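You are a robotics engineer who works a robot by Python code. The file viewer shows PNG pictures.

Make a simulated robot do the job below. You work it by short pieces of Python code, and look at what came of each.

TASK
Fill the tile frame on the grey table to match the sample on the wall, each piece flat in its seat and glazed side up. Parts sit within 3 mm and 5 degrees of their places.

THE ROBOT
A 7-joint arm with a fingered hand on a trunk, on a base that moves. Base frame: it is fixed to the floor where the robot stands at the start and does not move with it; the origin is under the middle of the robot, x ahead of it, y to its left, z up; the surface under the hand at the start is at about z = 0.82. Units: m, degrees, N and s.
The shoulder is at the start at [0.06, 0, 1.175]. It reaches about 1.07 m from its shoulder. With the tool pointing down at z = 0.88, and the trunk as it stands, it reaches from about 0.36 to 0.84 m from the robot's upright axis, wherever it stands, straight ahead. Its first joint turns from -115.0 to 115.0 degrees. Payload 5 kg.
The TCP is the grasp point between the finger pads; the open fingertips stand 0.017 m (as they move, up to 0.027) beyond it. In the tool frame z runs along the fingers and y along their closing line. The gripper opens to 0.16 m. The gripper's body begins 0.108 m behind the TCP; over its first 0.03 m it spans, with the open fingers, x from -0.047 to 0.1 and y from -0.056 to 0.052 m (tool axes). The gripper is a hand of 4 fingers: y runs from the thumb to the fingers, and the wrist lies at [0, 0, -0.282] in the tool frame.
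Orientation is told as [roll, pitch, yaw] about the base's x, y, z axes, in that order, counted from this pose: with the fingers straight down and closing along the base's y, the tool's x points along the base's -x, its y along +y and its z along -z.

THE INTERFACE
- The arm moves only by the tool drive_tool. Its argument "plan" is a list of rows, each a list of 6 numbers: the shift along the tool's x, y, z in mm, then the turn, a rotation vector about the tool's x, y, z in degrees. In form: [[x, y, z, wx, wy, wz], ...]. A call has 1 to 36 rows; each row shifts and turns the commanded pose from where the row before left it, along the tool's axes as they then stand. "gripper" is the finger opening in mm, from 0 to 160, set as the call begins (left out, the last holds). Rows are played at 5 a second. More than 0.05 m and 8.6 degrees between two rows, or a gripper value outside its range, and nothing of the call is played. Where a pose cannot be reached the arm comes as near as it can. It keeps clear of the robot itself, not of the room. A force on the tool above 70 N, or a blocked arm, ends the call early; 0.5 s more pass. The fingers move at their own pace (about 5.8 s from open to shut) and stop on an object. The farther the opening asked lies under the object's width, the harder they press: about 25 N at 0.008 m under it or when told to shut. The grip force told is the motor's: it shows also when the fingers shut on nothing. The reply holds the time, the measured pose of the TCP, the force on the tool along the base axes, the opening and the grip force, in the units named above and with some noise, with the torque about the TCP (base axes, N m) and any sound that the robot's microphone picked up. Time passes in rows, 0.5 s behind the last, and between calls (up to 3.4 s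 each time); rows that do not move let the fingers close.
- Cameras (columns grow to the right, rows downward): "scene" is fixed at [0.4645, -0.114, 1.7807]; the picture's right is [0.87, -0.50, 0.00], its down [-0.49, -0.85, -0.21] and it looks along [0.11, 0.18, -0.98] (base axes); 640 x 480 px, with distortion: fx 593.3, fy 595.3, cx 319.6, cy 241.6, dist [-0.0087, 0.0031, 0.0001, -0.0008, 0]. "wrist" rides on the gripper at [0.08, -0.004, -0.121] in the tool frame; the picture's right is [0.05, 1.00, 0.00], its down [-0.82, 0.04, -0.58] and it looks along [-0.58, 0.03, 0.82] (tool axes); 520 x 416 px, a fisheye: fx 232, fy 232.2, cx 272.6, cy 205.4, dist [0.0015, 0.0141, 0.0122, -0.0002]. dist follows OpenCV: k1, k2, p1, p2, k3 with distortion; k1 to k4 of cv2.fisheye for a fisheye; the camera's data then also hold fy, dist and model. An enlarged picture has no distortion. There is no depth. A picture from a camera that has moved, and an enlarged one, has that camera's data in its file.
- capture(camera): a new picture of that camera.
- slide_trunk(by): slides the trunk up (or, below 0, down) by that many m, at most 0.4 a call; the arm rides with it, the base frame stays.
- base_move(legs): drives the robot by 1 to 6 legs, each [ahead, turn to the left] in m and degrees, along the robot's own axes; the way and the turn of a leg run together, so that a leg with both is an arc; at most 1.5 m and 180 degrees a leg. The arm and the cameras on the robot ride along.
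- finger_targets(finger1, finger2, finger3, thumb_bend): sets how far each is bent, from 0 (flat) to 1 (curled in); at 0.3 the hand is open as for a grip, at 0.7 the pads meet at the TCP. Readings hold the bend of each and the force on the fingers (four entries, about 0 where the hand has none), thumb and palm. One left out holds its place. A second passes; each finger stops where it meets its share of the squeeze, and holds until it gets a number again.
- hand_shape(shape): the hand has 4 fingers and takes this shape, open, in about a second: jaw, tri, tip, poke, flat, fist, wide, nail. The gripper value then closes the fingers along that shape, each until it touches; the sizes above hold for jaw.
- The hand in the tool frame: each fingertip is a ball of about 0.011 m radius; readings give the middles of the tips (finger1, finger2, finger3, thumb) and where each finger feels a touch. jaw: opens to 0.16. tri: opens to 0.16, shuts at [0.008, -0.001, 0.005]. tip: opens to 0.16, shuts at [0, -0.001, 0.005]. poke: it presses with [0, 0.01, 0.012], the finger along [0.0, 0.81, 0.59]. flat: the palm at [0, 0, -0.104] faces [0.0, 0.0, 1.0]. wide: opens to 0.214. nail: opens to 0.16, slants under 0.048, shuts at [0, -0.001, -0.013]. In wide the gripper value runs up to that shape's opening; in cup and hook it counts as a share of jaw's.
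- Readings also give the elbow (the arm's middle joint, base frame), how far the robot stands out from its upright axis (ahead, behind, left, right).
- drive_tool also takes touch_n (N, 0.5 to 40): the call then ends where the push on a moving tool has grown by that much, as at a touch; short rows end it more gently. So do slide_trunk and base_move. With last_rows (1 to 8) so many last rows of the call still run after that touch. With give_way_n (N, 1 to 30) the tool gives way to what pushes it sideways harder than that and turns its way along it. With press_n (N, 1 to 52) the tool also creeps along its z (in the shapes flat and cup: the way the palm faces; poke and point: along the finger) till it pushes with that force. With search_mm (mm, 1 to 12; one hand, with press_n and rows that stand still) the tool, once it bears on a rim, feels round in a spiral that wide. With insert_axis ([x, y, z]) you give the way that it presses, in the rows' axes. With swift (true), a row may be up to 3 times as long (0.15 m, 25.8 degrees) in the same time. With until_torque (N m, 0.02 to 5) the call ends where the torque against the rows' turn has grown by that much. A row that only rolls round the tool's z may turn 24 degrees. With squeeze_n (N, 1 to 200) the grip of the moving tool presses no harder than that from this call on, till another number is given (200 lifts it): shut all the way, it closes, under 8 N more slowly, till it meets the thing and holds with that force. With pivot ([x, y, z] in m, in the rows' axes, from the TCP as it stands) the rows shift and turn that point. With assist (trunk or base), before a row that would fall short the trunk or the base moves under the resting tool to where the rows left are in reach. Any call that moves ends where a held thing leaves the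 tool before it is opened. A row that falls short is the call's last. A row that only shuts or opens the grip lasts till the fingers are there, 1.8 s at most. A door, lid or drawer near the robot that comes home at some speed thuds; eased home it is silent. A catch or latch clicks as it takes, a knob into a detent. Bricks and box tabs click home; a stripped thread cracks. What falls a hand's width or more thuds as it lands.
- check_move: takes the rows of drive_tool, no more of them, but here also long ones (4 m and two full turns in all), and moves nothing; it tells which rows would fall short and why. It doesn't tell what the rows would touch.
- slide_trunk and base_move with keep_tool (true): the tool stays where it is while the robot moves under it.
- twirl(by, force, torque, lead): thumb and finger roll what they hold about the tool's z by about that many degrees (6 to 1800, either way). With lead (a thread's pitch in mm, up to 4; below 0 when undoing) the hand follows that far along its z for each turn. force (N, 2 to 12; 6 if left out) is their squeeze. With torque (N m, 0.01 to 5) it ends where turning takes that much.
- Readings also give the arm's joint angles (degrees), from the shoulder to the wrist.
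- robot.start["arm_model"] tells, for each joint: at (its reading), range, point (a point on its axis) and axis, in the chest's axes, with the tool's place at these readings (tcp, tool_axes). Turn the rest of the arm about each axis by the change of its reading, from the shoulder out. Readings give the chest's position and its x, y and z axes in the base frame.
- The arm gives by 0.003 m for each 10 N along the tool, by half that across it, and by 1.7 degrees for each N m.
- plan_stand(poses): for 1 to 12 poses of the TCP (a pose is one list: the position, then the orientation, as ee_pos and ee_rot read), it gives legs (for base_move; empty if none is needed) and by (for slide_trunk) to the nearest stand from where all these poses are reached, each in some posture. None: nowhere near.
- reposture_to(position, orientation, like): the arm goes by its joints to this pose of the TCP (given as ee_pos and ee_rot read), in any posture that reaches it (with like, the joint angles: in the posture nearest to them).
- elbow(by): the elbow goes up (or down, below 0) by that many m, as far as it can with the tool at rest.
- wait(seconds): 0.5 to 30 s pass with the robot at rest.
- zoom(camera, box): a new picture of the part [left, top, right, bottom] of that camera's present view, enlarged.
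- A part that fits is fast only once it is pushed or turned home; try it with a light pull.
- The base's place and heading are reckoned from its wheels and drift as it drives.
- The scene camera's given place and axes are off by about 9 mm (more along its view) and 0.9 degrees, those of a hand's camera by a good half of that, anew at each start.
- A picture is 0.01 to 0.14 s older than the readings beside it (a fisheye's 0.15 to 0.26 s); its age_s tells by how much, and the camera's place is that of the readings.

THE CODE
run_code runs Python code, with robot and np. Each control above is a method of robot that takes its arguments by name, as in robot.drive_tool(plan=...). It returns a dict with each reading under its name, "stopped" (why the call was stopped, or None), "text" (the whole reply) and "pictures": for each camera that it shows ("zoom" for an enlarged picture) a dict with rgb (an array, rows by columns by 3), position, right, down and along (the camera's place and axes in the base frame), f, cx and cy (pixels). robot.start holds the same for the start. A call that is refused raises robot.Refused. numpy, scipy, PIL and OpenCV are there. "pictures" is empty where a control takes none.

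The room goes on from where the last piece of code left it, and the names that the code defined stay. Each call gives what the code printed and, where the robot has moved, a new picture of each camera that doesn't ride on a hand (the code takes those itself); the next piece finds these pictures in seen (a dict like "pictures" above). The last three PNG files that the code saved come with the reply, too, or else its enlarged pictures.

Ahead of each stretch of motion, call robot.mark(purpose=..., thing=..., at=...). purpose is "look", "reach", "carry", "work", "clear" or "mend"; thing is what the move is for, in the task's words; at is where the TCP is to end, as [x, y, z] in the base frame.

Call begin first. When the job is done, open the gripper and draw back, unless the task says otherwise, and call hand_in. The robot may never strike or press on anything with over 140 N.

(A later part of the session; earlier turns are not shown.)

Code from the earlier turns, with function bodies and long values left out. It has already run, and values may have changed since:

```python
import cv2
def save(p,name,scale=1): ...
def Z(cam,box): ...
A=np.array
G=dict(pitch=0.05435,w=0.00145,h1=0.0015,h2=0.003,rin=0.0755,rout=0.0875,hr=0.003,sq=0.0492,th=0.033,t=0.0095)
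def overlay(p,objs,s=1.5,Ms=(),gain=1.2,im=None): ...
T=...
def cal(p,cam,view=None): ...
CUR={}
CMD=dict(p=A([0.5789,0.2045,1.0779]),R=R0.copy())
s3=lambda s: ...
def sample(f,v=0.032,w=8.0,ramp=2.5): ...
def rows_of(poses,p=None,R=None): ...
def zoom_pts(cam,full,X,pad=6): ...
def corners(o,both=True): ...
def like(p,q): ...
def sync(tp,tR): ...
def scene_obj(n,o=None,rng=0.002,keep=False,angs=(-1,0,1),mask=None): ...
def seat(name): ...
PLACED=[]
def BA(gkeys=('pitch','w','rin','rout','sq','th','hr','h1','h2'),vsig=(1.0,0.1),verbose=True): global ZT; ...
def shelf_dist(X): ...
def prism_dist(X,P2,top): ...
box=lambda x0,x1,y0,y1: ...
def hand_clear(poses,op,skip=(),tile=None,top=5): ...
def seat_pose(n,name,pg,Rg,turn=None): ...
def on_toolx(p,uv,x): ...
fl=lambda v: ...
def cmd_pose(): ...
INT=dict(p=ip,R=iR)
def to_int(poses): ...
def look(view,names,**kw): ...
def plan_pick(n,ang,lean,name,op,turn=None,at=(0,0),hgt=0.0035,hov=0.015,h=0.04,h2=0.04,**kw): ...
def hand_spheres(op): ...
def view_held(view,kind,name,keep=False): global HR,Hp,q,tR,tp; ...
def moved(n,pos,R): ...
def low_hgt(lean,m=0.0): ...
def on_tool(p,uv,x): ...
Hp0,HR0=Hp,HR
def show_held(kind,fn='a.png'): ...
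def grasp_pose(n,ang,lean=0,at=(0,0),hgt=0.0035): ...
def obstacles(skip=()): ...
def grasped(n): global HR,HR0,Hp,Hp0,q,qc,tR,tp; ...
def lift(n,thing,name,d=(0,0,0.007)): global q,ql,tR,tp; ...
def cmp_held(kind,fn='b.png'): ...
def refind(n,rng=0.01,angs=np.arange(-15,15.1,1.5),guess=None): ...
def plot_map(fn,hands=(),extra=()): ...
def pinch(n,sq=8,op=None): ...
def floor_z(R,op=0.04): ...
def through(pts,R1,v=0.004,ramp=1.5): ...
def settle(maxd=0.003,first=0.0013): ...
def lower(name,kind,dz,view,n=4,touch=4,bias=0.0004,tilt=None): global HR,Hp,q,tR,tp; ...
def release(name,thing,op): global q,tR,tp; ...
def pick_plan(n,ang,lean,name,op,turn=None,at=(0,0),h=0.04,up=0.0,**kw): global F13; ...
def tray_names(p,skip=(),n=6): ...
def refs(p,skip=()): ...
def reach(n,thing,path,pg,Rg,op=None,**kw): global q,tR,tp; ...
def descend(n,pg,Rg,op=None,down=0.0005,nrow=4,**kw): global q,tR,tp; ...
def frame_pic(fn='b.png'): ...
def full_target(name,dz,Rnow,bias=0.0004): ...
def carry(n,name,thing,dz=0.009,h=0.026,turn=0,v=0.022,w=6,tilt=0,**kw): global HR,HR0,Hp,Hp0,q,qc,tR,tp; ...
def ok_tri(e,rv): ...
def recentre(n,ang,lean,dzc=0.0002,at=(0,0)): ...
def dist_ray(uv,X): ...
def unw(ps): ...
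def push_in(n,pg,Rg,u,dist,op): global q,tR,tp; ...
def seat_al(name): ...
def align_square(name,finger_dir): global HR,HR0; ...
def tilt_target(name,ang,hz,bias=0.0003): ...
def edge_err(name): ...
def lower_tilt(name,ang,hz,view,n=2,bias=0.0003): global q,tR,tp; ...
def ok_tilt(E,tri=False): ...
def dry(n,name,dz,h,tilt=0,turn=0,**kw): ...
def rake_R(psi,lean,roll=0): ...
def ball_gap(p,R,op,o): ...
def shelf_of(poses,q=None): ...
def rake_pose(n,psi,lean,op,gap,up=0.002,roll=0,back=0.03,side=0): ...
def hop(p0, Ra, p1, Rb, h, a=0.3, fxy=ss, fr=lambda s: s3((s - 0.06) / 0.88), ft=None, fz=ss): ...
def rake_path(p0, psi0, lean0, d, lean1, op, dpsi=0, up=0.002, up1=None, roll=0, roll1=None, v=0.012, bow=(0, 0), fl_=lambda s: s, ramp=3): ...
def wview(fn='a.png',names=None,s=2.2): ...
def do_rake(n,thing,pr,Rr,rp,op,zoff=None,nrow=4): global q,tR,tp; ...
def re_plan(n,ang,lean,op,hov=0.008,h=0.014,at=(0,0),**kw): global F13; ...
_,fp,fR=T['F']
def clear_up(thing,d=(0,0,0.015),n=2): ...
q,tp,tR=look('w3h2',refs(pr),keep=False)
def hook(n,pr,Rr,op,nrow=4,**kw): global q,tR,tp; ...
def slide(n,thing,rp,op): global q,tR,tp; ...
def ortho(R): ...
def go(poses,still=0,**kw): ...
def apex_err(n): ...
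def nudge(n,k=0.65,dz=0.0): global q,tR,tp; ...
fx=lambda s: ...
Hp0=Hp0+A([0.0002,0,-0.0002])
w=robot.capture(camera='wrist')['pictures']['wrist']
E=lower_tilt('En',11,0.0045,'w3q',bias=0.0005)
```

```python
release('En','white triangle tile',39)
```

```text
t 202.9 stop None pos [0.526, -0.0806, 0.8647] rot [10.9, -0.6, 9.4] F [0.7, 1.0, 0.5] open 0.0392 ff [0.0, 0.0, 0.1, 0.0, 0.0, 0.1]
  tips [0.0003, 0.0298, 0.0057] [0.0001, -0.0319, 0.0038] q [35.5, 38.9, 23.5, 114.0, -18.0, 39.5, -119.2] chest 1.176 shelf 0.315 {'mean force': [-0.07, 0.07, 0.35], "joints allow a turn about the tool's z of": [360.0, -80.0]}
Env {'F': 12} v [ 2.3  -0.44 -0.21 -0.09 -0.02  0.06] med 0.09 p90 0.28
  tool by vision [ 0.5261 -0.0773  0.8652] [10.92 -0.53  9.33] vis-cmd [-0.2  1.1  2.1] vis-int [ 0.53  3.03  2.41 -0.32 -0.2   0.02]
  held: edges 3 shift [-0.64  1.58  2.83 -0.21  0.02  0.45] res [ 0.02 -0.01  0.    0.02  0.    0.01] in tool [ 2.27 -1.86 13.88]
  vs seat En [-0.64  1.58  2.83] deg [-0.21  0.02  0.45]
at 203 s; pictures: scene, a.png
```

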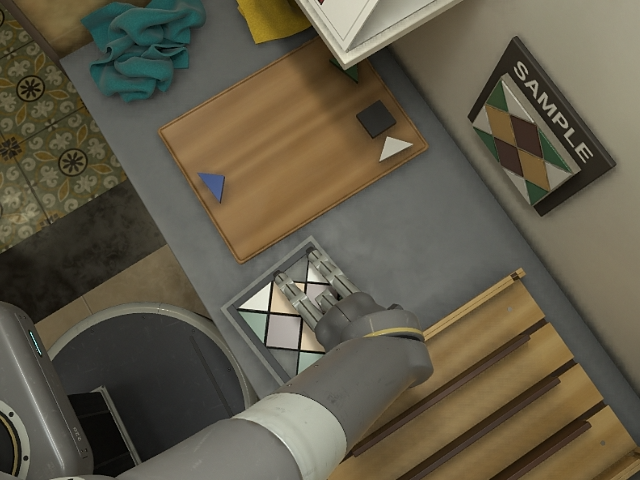

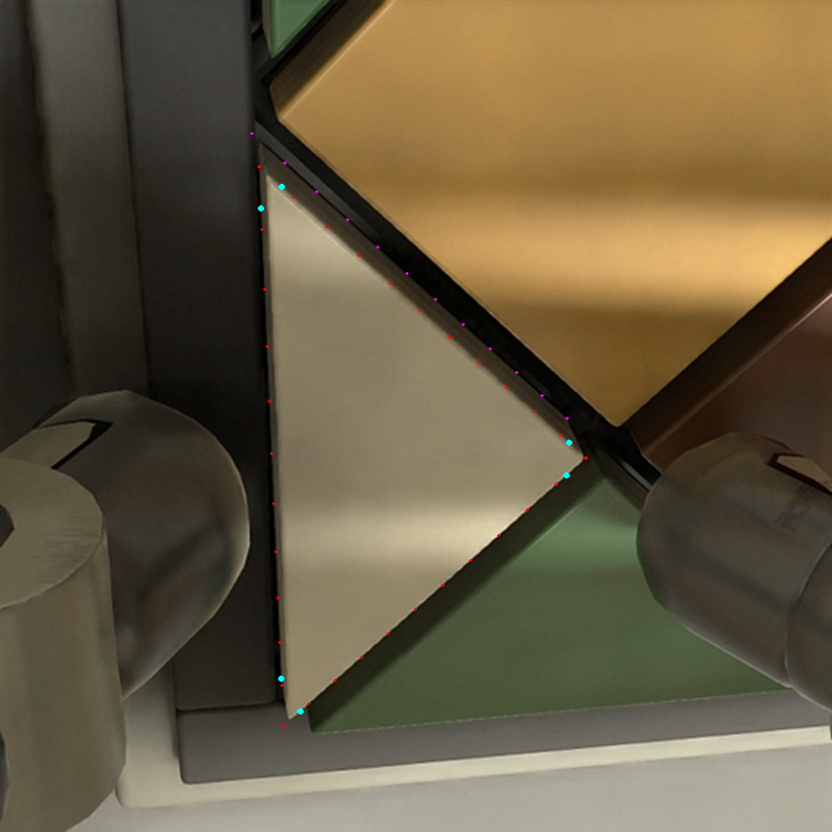

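```python
p=like(zoom_pts('wrist',q,corners(('T',*seat('En'))),pad=25),q); save(overlay(p,[('T' if len(n)==2 else 'S',*seat(n)) for n in PLACED],1.8,gain=1.5),'b.png')
F13=(0.124,-0.0135); op=0.042; sync(INT['p']+A([-0.0015,0,-0.0008]),INT['R']); print(CUR['fingertips'])
for psi,lean,roll in ((19.5,32,1.5),(19.5,34,1.5),(26,35,1.5),(32,36,1.5)):
    pr,Rr=rake_pose('g4',psi,lean,op,0.003,up=0.002,roll=roll,back=0.01)
    path=sample(hop(CMD['p'],CMD['R'],pr+[0,0,0.015],rake_R(psi,lean+2.5,roll),0.03,a=0.35,ft=lambda s:s3((s-.06)/.80))); cl,qq=shelf_of(path); c2,q2=shelf_of([(pr,Rr)]*2,qq)
    print(psi,lean,pr,len(path),cl[-4:],c2,q2.round(0),ball_gap(pr,Rr,op,T['g4']),Rr@[0.03,*F13]+pr); hand_clear([(pr,Rr)],op,top=6); hand_clear(path,op,top=8)
plot_map('a.png',[(pr,Rr,op)])
```

```text
[[0.0297, 0.1241, -0.0146], [0.0003, 0.0298, 0.0057], [-0.0306, 0.1211, -0.0101], [0.0001, -0.0319, 0.0038]]
19.5 32 [0.7607 0.3112 0.8492] 18 [0.077 0.076 0.073 0.073] [0.072 0.072] [-25.  55.  -1.  86.  -9.   8. -80.] [0.003 0.003] [0.6886 0.4173 0.848 ]
  clear: yellow -3.0(f13@0), tray 2.0(thn@0), g4 3.0(th@0), rimF 6.7(thn@0), rimL 21.7(f13@0), black 32.3(thdip@0)
  clear: frame 4.8(th@0), rack 5.7(thdip@0), N 7.1(f2n@0), E 8.2(f2n@0), En 9.2(th@0), Ne 9.4(f2n@0), yellow 10.5(f13@17), g4 13.5(th@17)
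19.5 34 [0.7606 0.3111 0.849 ] 18 [0.086 0.085 0.082 0.082] [0.081 0.081] [-26.  54.  -2.  88.  -5.   4. -81.] [0.003 0.003] [0.6886 0.4173 0.8467]
  clear: yellow -4.3(f13@0), tray 2.0(thn@0), g4 3.0(th@0), rimF 7.0(thn@0), rimL 21.0(f13@0), black 31.8(thdip@0)
  clear: frame 4.8(th@0), rack 5.7(thdip@0), N 7.1(f2n@0), E 8.2(f2n@0), En 9.2(th@0), yellow 9.3(f13@17), Ne 9.4(f2n@0), g4 13.4(th@17)
26 35 [0.7595 0.3142 0.849 ] 18 [0.085 0.084 0.082 0.081] [0.08 0.08] [-20.  54.   5.  89.  -6.   3. -90.] [0.003 0.003] [0.676  0.4116 0.8461]
  clear: yellow -4.9(f13@0), tray 2.0(thn@0), g4 3.0(f2@0), rimF 7.0(thn@0), rimL 16.4(f13@0), black 34.6(thdip@0)
  clear: frame 4.8(th@0), rack 5.7(thdip@0), N 7.1(f2n@0), E 8.2(f2n@0), yellow 8.7(f13@17), En 9.2(th@0), Ne 9.4(f2n@0), g4 13.4(th@17)
32 36 [0.7588 0.3172 0.8489] 18 [0.084 0.082 0.08  0.079] [0.078 0.078] [-13.  55.  12.  89.  -7.   2. -98.] [0.003 0.003] [0.6657 0.4054 0.8454]
  clear: yellow -5.6(f13@0), tray 2.0(thn@0), g4 3.0(f2@0), rimF 6.4(th@0), rimL 11.4(f13@0), black 37.7(thdip@0)
  clear: frame 4.8(th@0), rack 5.7(thdip@0), N 7.2(f2n@0), yellow 8.0(f13@17), E 8.2(f2n@0), En 9.2(th@0), Ne 9.4(f2n@0), g4 13.4(th@17)
at 203 s; pictures: b.png, a.png
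```

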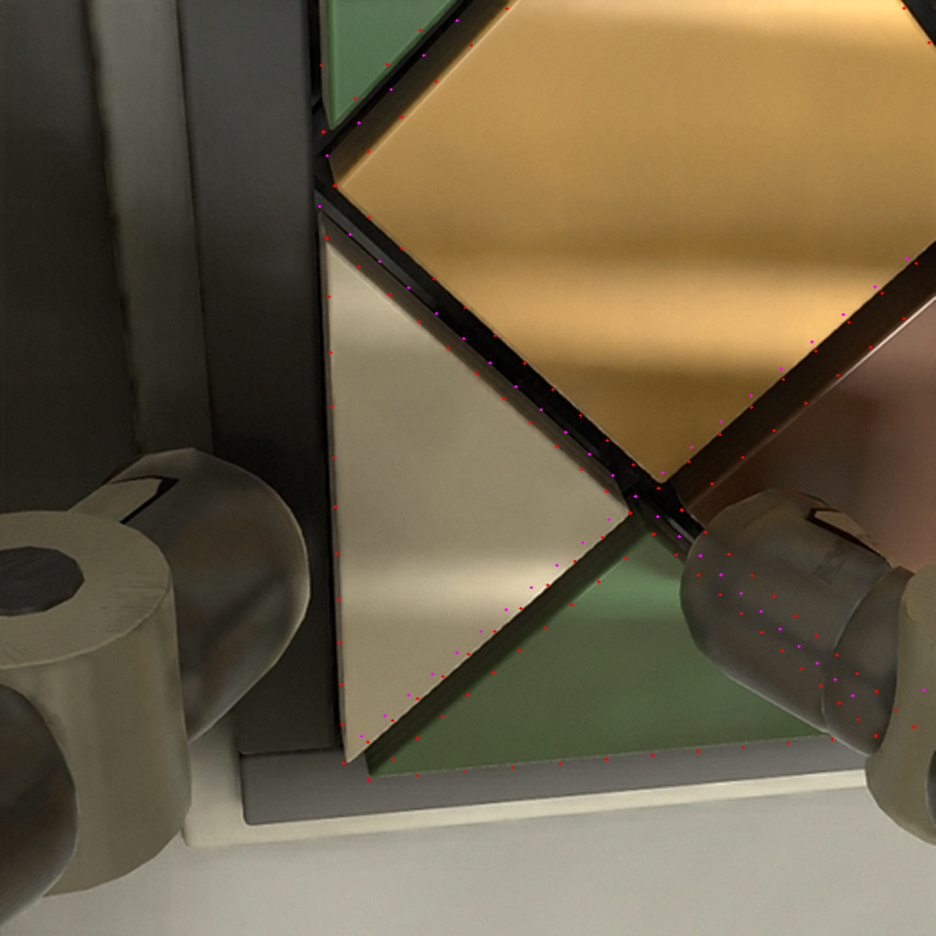

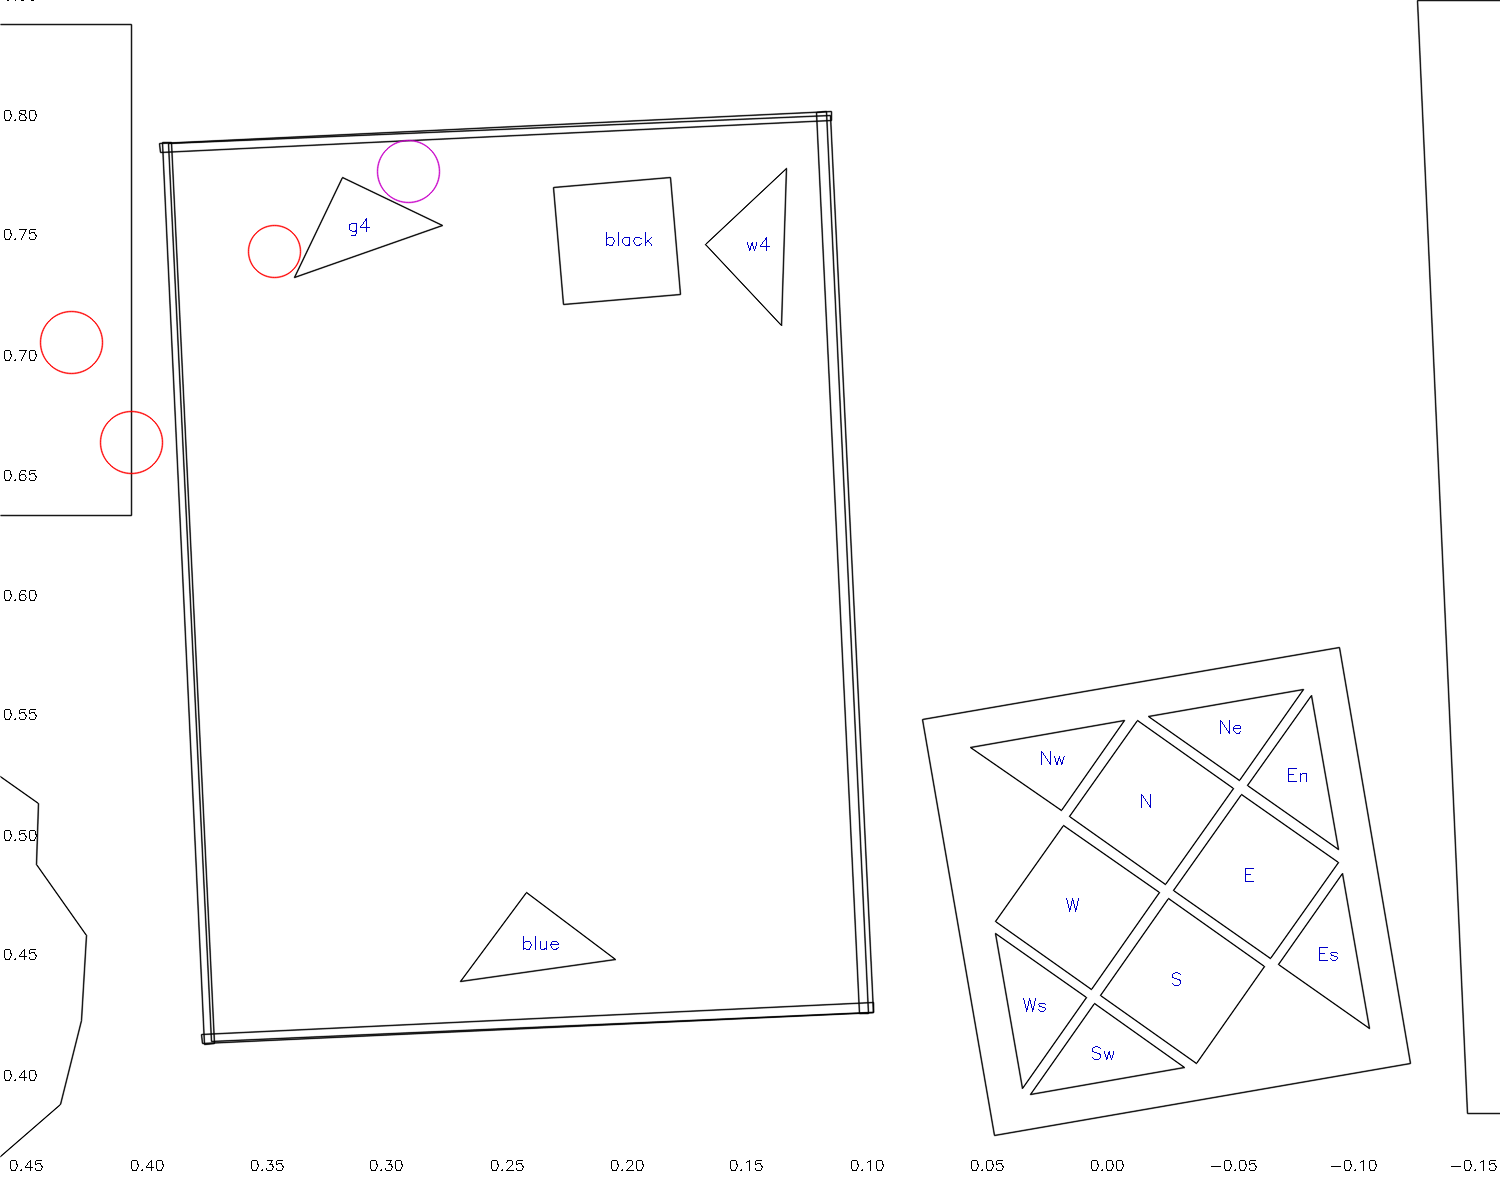

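```python
ps_=cal(Z('scene',[230,0,430,170]),'scene'); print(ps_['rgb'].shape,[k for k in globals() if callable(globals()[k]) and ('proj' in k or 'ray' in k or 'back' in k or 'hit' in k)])
def bp(p,uv,z):
    d=A(p['along'])+A(p['right'])*(uv[0]-p['cx'])/p['f']+A(p['down'])*(uv[1]-p['cy'])/p.get('fy',p['f']); o=A(p['position']); return o+d*(z-o[2])/d[2]
def pj(p,X):
    d=A(X)-A(p['position']); zc=d@A(p['along']); return A([p['cx']+p['f']*(d@A(p['right']))/zc,p['cy']+p.get('fy',p['f'])*(d@A(p['down']))/zc])
edge=A([[198,221],[260,207],[320,194],[380,177],[430,157],[480,130],[145,100],[112,15]])/1.8
pw=like(zoom_pts('wrist',q,A([[0.63,0.40,0.82],[0.83,0.40,0.86],[0.64,0.52,0.84],[0.8,0.52,0.86]]),pad=8),q); im=cv2.resize(np.ascontiguousarray(pw['rgb']),None,fx=2,fy=2)
for z,c in ((0.823,(255,0,0)),(0.833,(0,255,0)),(0.843,(0,0,255))):
    for e in edge: cv2.circle(im,tuple(int(v) for v in pj(pw,bp(ps_,e,z))*2),3,c,-1)
print([bp(ps_,e,0.833).round(3).tolist() for e in edge]); save(im,'a.png')
```

```text
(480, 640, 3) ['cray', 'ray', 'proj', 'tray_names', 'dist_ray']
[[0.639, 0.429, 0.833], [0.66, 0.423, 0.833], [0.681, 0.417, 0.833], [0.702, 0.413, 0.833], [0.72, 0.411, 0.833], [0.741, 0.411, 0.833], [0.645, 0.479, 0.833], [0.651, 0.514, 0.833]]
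at 203 s; pictures: a.png
```

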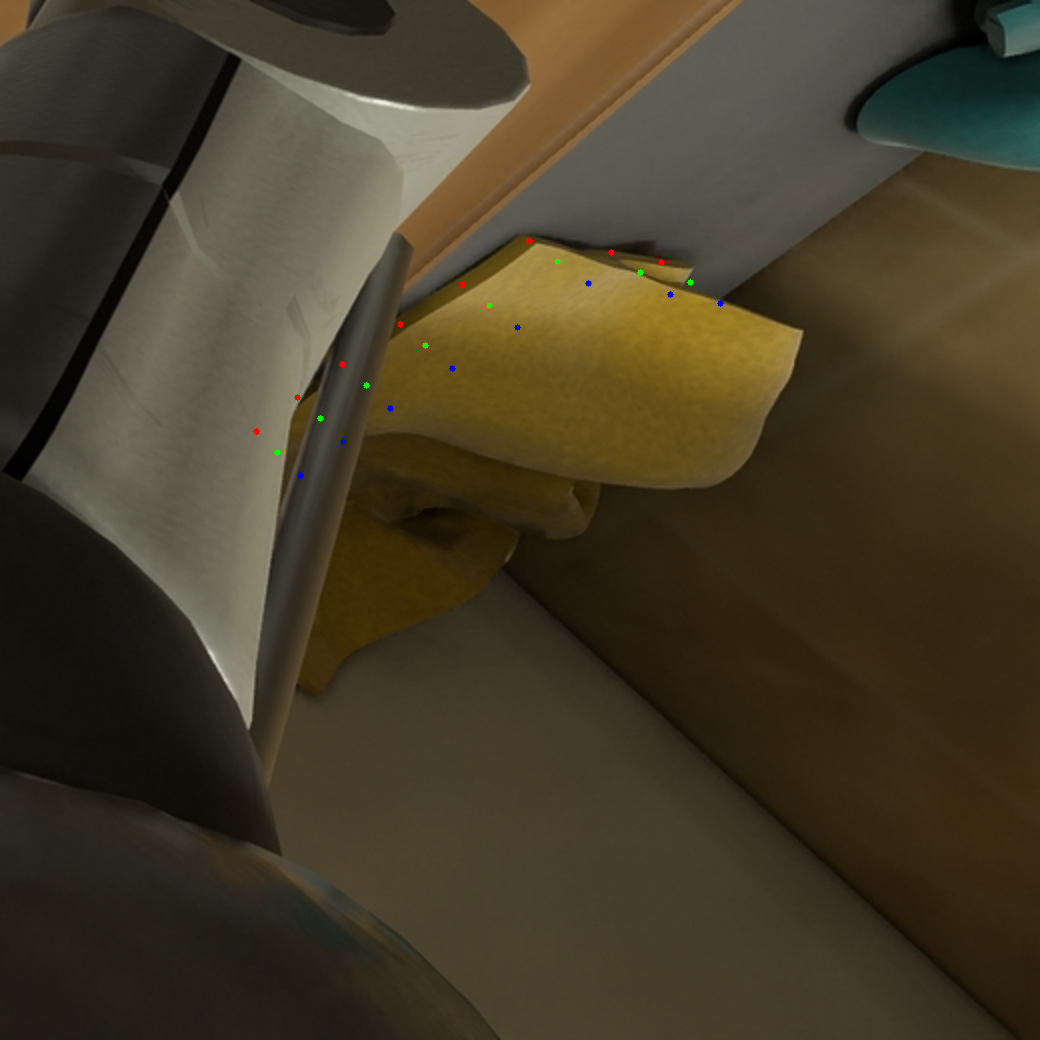

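```python
pr,Rr=rake_pose('g4',19.5,32,op,0.003,up=0.002,roll=1,back=0.01)
path=sample(hop(CMD['p'],CMD['R'],pr+[0,0,0.015],rake_R(19.5,34.5,1),0.03,a=0.33,ft=lambda s:s3((s-.06)/.80))); cl,qq=shelf_of(path); print(cl); hand_clear(path,op,top=9)
txt=robot.check_move(plan=rows_of(path))['text']; print(txt); assert txt.startswith('every row is in reach') and cl.min()>0.068
reach('g4','green triangle tile',path,pr,Rr,op=42); frame_pic(); scene_obj('En',('T',*seat('En'))); wview()
```

```text
[0.316 0.306 0.281 0.256 0.232 0.207 0.184 0.161 0.139 0.119 0.102 0.089 0.082 0.08  0.078 0.077 0.074 0.074]
  clear: frame 4.8(th@0), rack 5.6(thdip@0), N 7.1(f2n@0), E 8.2(f2n@0), yellow 9.1(f13@17), En 9.2(th@0), Ne 9.4(f2n@0), g4 12.6(f2n@16), black 14.3(thn@14)
every row is in reach
fingertips at the last pose, as now bent (base frame): [[0.689, 0.417, 0.862], [0.755, 0.341, 0.86], [0.739, 0.431, 0.893], [0.775, 0.282, 0.861]]
t 207.3 stop None pos [0.7614, 0.3118, 0.8667] rot [1.5, -34.2, 18.5] F [-0.6, -1.3, -0.1] open 0.0427 ff [0.0, 0.0, 0.0, 0.1, 0.1, 0.1]
  tips [-0.0001, 0.0312, 0.0066] [0.0002, -0.034, 0.0045] q [-26.1, 52.5, -2.0, 88.5, -11.7, 5.7, -75.0] chest 1.176 shelf 0.070 {'mean force': [0.23, -0.12, 0.11], "joints allow a turn about the tool's z of": [330.0, -150.0]}
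g4h108 {'g4': 3, 'black': 4, 'w4': 3} v [ 2.99  0.8  -2.79  0.27 -0.15  0.11] med 0.08 p90 0.14
  tool by vision [0.7593 0.3132 0.8666] [  1.46 -33.98  18.41] vis-cmd [-1.6  1.6  2.8] vis-int [-3.1   1.65  1.98  0.03  0.55 -0.26]
  hover error mm [-1.6  1.6 17.8]
  scene En 3 d mm [ 0.45 -0.05  0.  ] dyaw 0.48
at 207 s; pictures: scene, b.png, a.png
```

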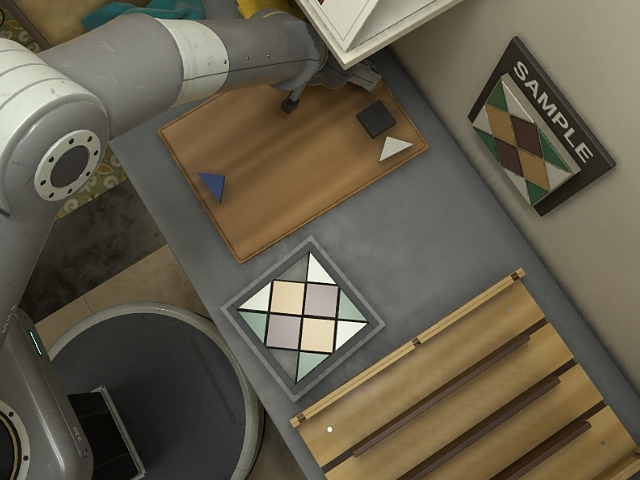

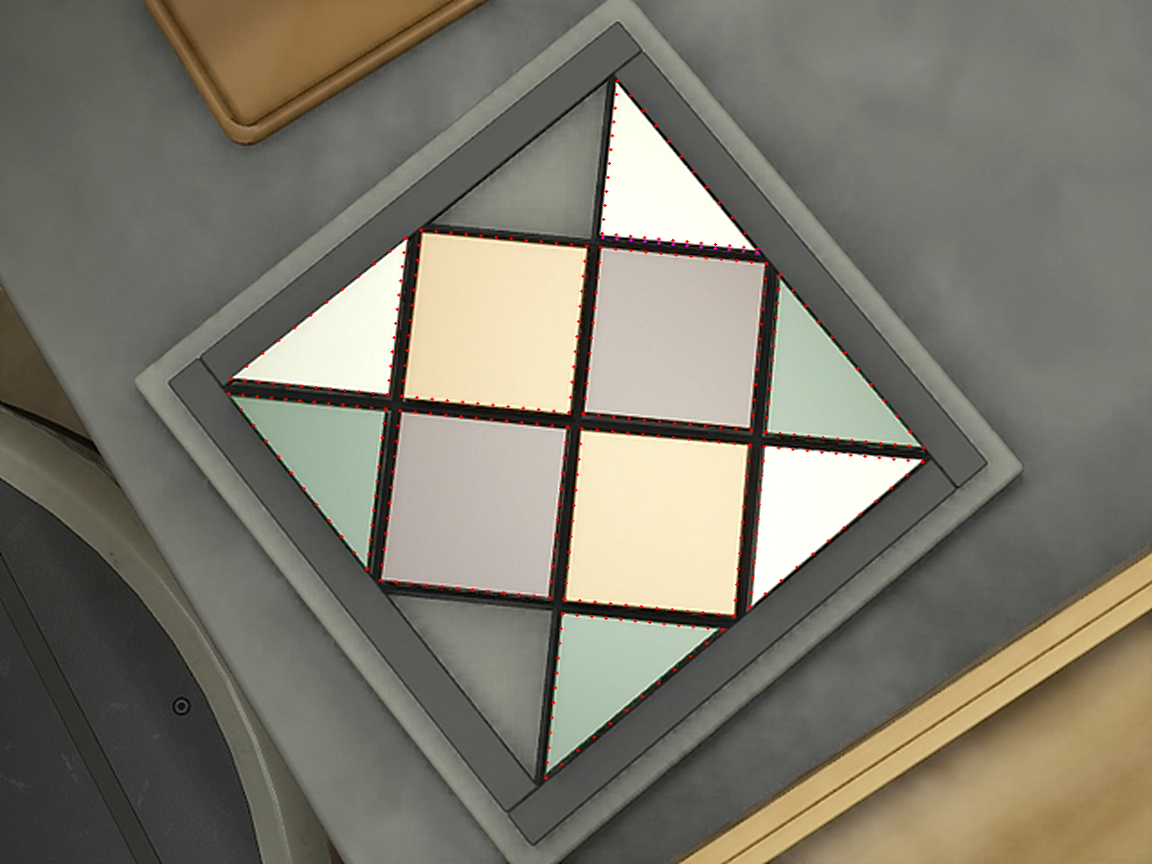

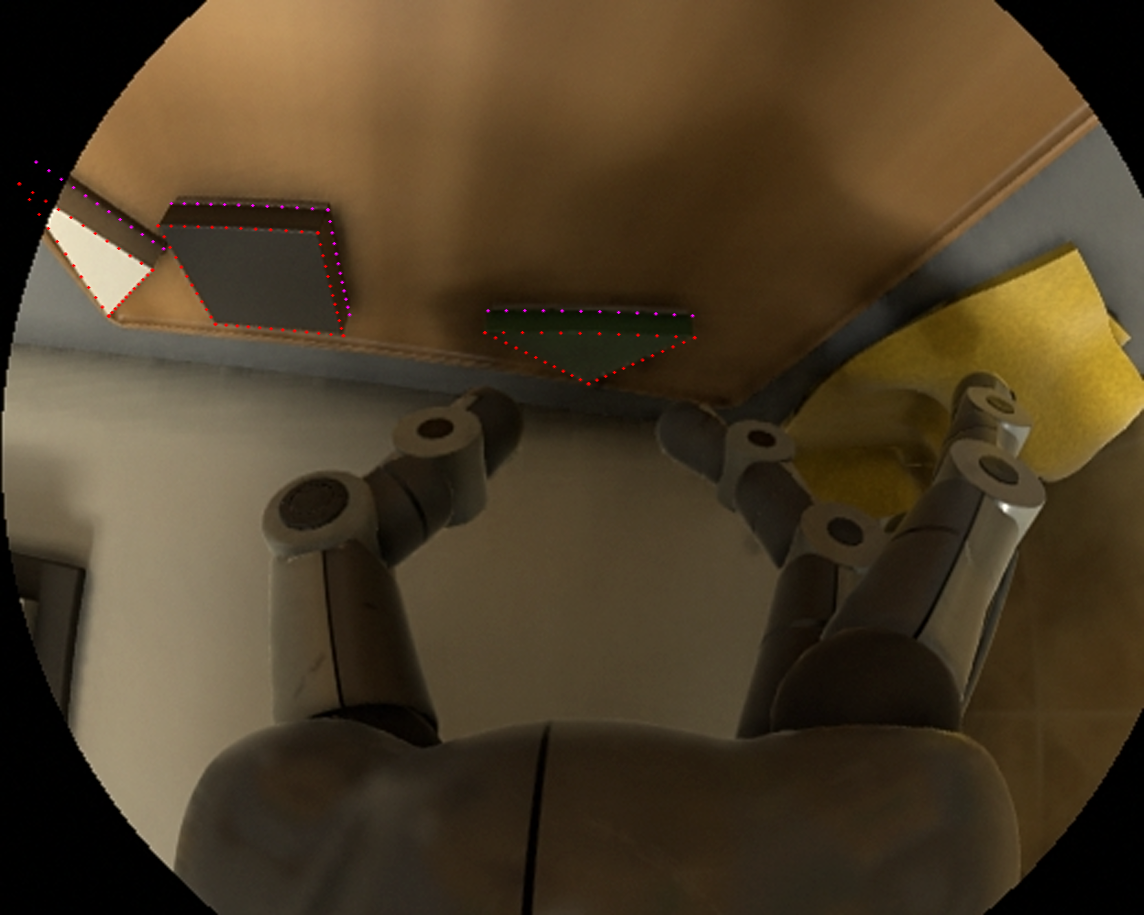

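```python
pr,Rr=rake_pose('g4',19.5,32.5,0.0425,0.003,up=0.002,roll=1,back=0.01)
rp=rake_path(pr,19.5,32.5,(-0.187,-0.060),3,0.042,roll=1,roll1=0.4,up1=0.002,v=0.015)
gs=do_rake('g4','green triangle tile',pr,Rr,rp,42,zoff=0.0007); refind('g4',guess=gs); wview('b.png')
```

```text
[0.072 0.07  0.073 0.075 0.075 0.074 0.074 0.074 0.075 0.075 0.075 0.076 0.077 0.079 0.08  0.082 0.085 0.087 0.09  0.091 0.092]
  clear: yellow -4.8(f13@3), tray 2.0(thn@4), rimF 6.8(thn@3), rimL 11.3(f13@11), black 24.5(th@9), wall 46.4(thn@2), teal 65.3(f13@16)
t 212.2 stop None pos [0.5772, 0.2511, 0.8468] rot [0.3, -3.2, 19.3] F [0.0, 1.1, -0.3] open 0.0425 ff [0.0, 0.0, 0.0, 0.0, 0.1, 0.1]
  tips [0.0001, 0.0307, 0.0058] [0.0002, -0.034, 0.0045] q [-23.2, 44.6, 3.5, 99.9, -14.3, 37.7, -89.5] chest 1.176 shelf 0.091 {'mean force': [0.36, 0.26, 0.27], "joints allow a turn about the tool's z of": [330.0, -110.0]}
g4r109 {'blue': 2, 'black': 1, 'F': 0} v [ 1.04 -1.19 -0.75  0.1   0.02  0.11] med 0.01 p90 0.05
  tool by vision [0.5775 0.2521 0.8449] [ 0.55 -2.86 19.18] vis-cmd [ 1.6 -0.2 -2.6] vis-int [-1.45  1.45 -1.86  0.1   0.18 -0.29]
  held: edges 3 shift [ 0.38 -0.25 -0.09 -0.    0.08  0.45] res [-0.23 -0.07 -0.45 -0.23 -0.26 -0.06] in tool [0.11 0.17 7.2 ]
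g4 now [0.5777 0.2524 0.8378] 20.3
at 212 s; pictures: scene, a.png, b.png
```

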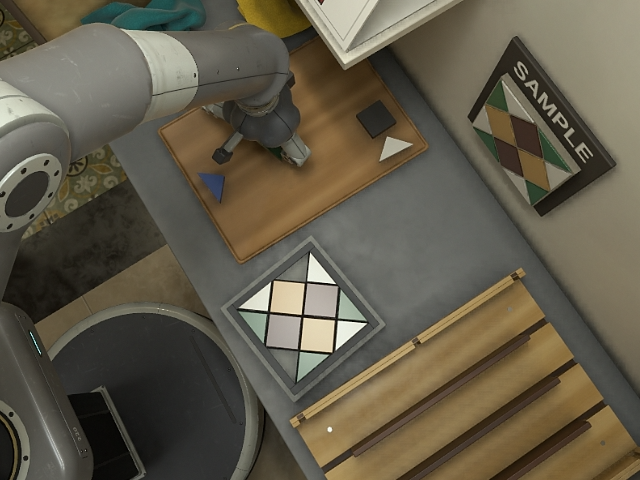

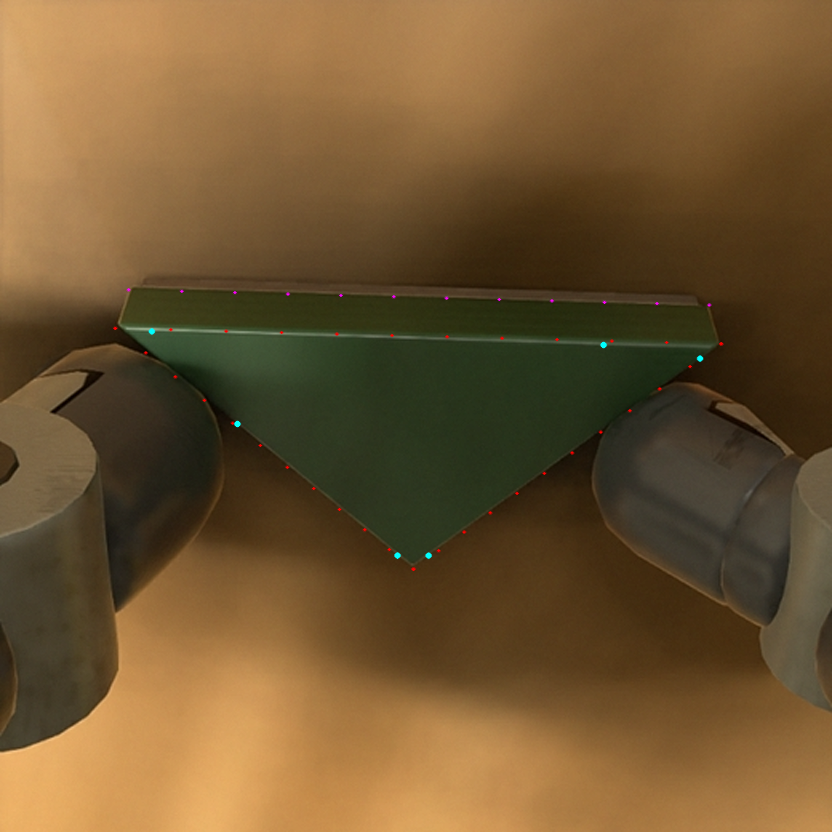

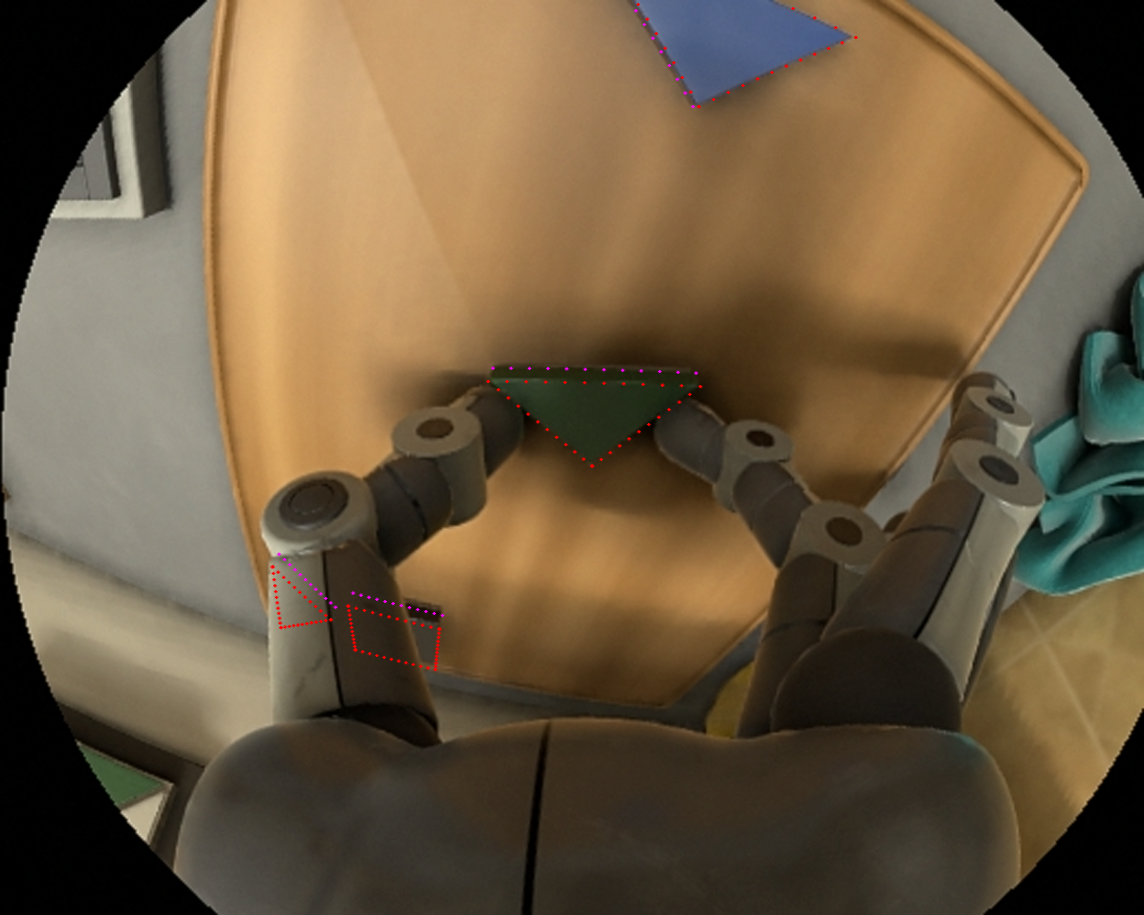

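```python
tp=tp+[-0.0005,0,0.0015]
pg,Rg,path=re_plan('g4',0,(0.0,0.4),0.042,hov=0.011,h=0.016,fr=lambda s:s3((s-.14)/.78))
reach('g4','green triangle tile',path,pg,Rg); refind('g4',rng=0.003,angs=np.arange(-4,4.1,1)); wview('b.png')
```

```text
[0.5782 0.2526 0.8451] [  0.4   0.  -69.7] 15 [0.09  0.086 0.084 0.082 0.08  0.079 0.078 0.077 0.075 0.074 0.073 0.073 0.072 0.074 0.075 0.08 ] [-39.1773  47.5141 -17.5004  96.8052   9.1569  44.7533 -21.251 ]
  clear: g4 0.8(f2@0), tray 3.8(thn@0)
  clear: g4 5.9(th@0), tray 11.8(thn@0)
  clear: g4 5.8(thn@0), tray 15.5(thn@0)
  clear: g4 6.5(thn@0), tray 17.7(thn@0)
  clear: g4 9.6(th@0), tray 19.2(thn@0)
  clear: g4 10.1(thn@0), tray 20.4(thn@0)
  clear: g4 10.2(thn@0), tray 21.4(thn@0)
  clear: g4 12.3(thn@0), tray 22.1(thn@0)
  clear: g4 15.1(thn@0), tray 22.6(thn@0)
  clear: g4 16.4(th@0), tray 22.8(thn@0)
  clear: g4 17.0(th@0), tray 22.6(thn@0)
  clear: g4 16.9(th@0), tray 21.9(thn@0)
  clear: g4 15.3(f2@0), tray 19.8(thn@0)
  clear: g4 10.6(f2@0), tray 13.9(thn@0)
  clear: g4 8.7(f2@0), tray 11.0(thn@0)
  clear: tray 0.0(thn@0), g4 4.3(f2@0), black 41.0(f13@0), blue 51.4(thdip@0), rimL 55.5(f13@0)
t 215.9 stop None pos [0.5802, 0.2523, 0.8558] rot [0.5, 0.0, -69.7] F [0.4, -0.4, -0.8] open 0.0424 ff [0.0, 0.0, 0.0, 0.0, 0.0, 0.0]
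  tips [0.0001, 0.0307, 0.0058] [0.0002, -0.034, 0.0045] q [-39.1, 46.3, -17.6, 97.0, 8.2, 45.7, -21.2] chest 1.1761 shelf 0.074 {'mean force': [0.17, -0.11, 0.04], "joints allow a turn about the tool's z of": [250.0, -190.0]}
g4h110 {'g4': 3, 'blue': 3} v [-1.33 -0.03  1.05 -0.12  0.11  0.2 ] med 0.04 p90 0.18
  tool by vision [0.5791 0.2521 0.8567] [  0.71  -0.13 -69.76] vis-cmd [ 0.9 -0.4  0.6] vis-int [-1.07  1.01  0.22 -0.01 -0.33 -0.06]
  hover error mm [ 0.9 -0.4 11.6]
  held: edges 3 shift [-0.5   0.14  0.01 -0.02 -0.02  0.82] res [-0.12  0.13  0.08 -0.07  0.01  0.  ] in tool [ 0.7  -1.4  18.83]
g4 now [0.5778 0.2523 0.8378] 20.1
at 216 s; pictures: scene, a.png, b.png
```

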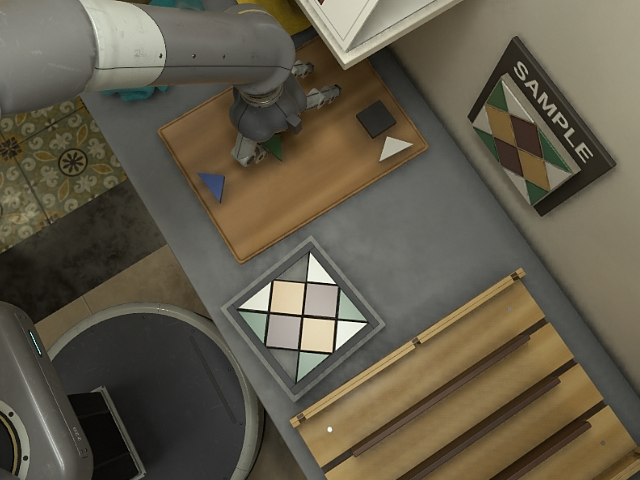

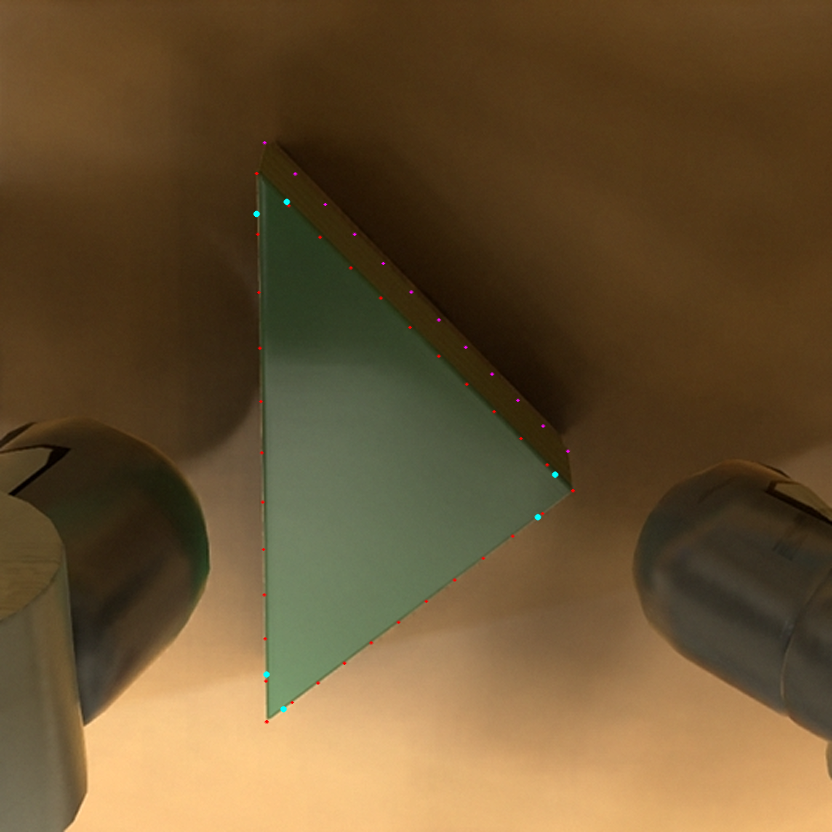

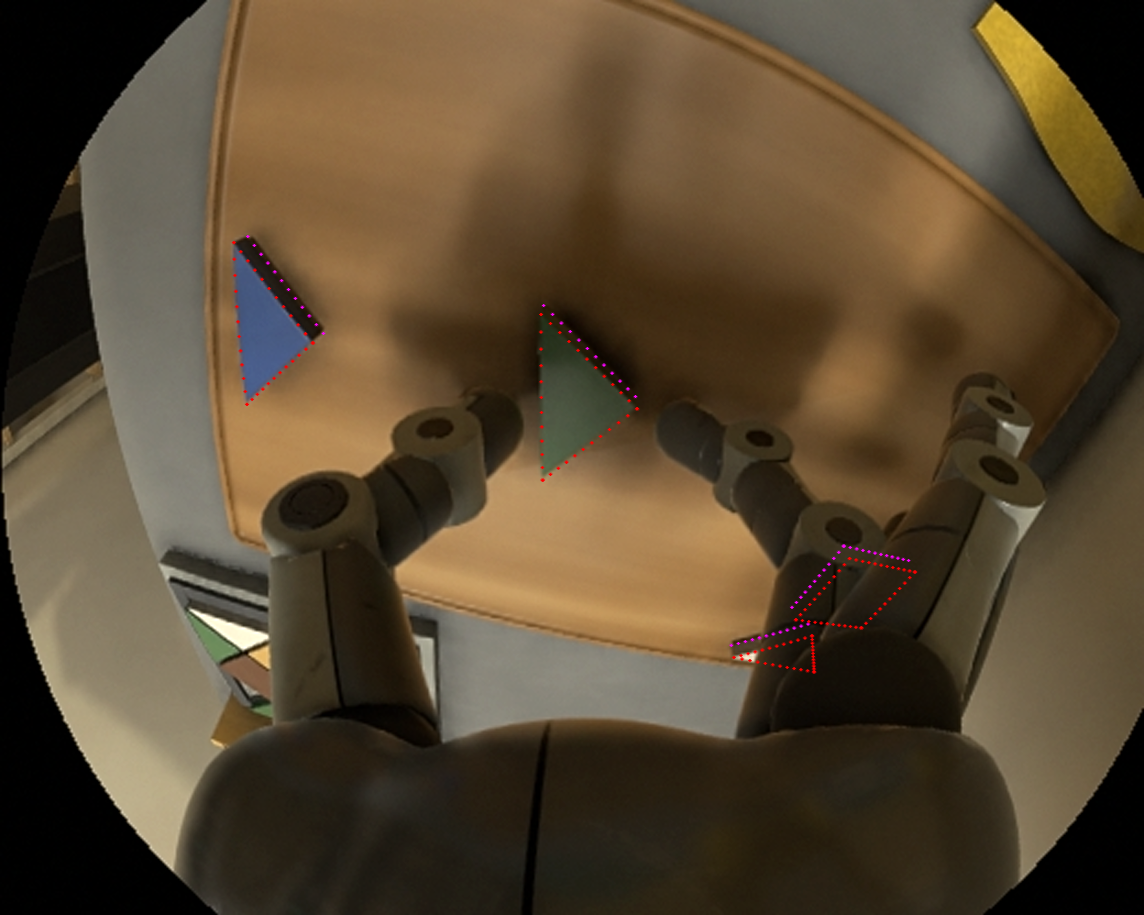

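```python
pg,Rg=grasp_pose('g4',0,(0,0.2),(0,0),0); pg[2]=floor_z(Rg,0.042)
ok=descend('g4',pg,Rg,nrow=3,down=0.0006); print(ok, CUR.get('touch'), apex_err('g4'))
if 1.05<abs(apex_err('g4'))<2.5: ok=nudge('g4',dz=0 if ok else -0.0006)
if abs(apex_err('g4'))<1.05:
    if not ok: ok=settle(first=0.0008); print(ok)
    if ok: ff=pinch('g4',5); print(ff, CUR.get('touch'), CUR['fingertips'])
```

```text
t 217.0 stop None pos [0.579, 0.2524, 0.8445] rot [0.4, 0.0, -69.7] F [-0.7, 0.2, 2.9] open 0.0424 ff [0.0, 0.0, 0.0, 0.1, 3.0, 0.1]
  tips [0.0001, 0.0307, 0.0058] [0.0002, -0.034, 0.0045] q [-38.7, 47.6, -17.1, 96.6, 8.7, 44.8, -21.1] chest 1.1762 shelf 0.079 {'mean force': [-0.53, -0.11, 3.0], 'touch': [None, None, None, [-0.0002, -0.0378, 0.019]], "joints allow a turn about the tool's z of": [250.0, -190.0]}
g4g {'g4': 3, 'blue': 3} v [-0.86  0.59  0.48 -0.1   0.14  0.2 ] med 0.03 p90 0.15
  tool by vision [0.5793 0.2524 0.845 ] [  0.57  -0.   -69.76] vis-cmd [0.7 0.  0.7] vis-int [-0.38  1.04  1.17  0.12 -0.34  0.11]
  tile in tool [ 0.48 -1.54  7.18] apex [ 0.45 14.79  7.34] err [-0.48  0.89 -0.05]
True [None, None, None, [-0.0002, -0.0378, 0.019]] 0.4502624173498331
t 218.5 stop None pos [0.5795, 0.2523, 0.8444] rot [0.2, 0.1, -69.7] F [0.0, 1.4, 2.3] open 0.0298 ff [0.0, 4.0, 0.0, 0.1, 6.8, 0.0]
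  tips [-0.0004, 0.0242, 0.0059] [-0.0006, -0.0283, 0.0036] q [-38.6, 47.7, -17.1, 96.3, 8.6, 45.1, -21.2] chest 1.1761 shelf 0.078 {'mean force': [-1.0, 0.34, 3.53], 'touch': [None, [0.0016, 0.0152, 0.0053], None, [0.0002, -0.0237, 0.0119]], "joints allow a turn about the tool's z of": [250.0, -190.0]}
[0.18, 0.64, 0.18, 0.62] 5.5
g4c {'blue': 3} v [-0.72  0.8   0.34 -0.   -0.1  -0.01] med 0.03 p90 0.04
  tool by vision [0.5799 0.2528 0.8448] [  0.16   0.05 -69.73] vis-cmd [1.3 0.4 0.5] vis-int [0.25 1.44 1.   0.03 0.05 0.14]
  held: edges 3 shift [ 0.36  0.21 -0.01 -0.   -0.03  0.19] res [-0.18  0.09  0.04 -0.12 -0.02 -0.02] in tool [ 0.53 -1.85  7.03]
[0.0, 4.0, 0.0, 0.1, 6.8, 0.0] [None, [0.0016, 0.0152, 0.0053], None, [0.0002, -0.0237, 0.0119]] [[0.0301, 0.1066, -0.002], [-0.0004, 0.0242, 0.0059], [-0.0299, 0.1064, -0.0011], [-0.0006, -0.0283, 0.0036]]
at 219 s; pictures: scene, a.png
```

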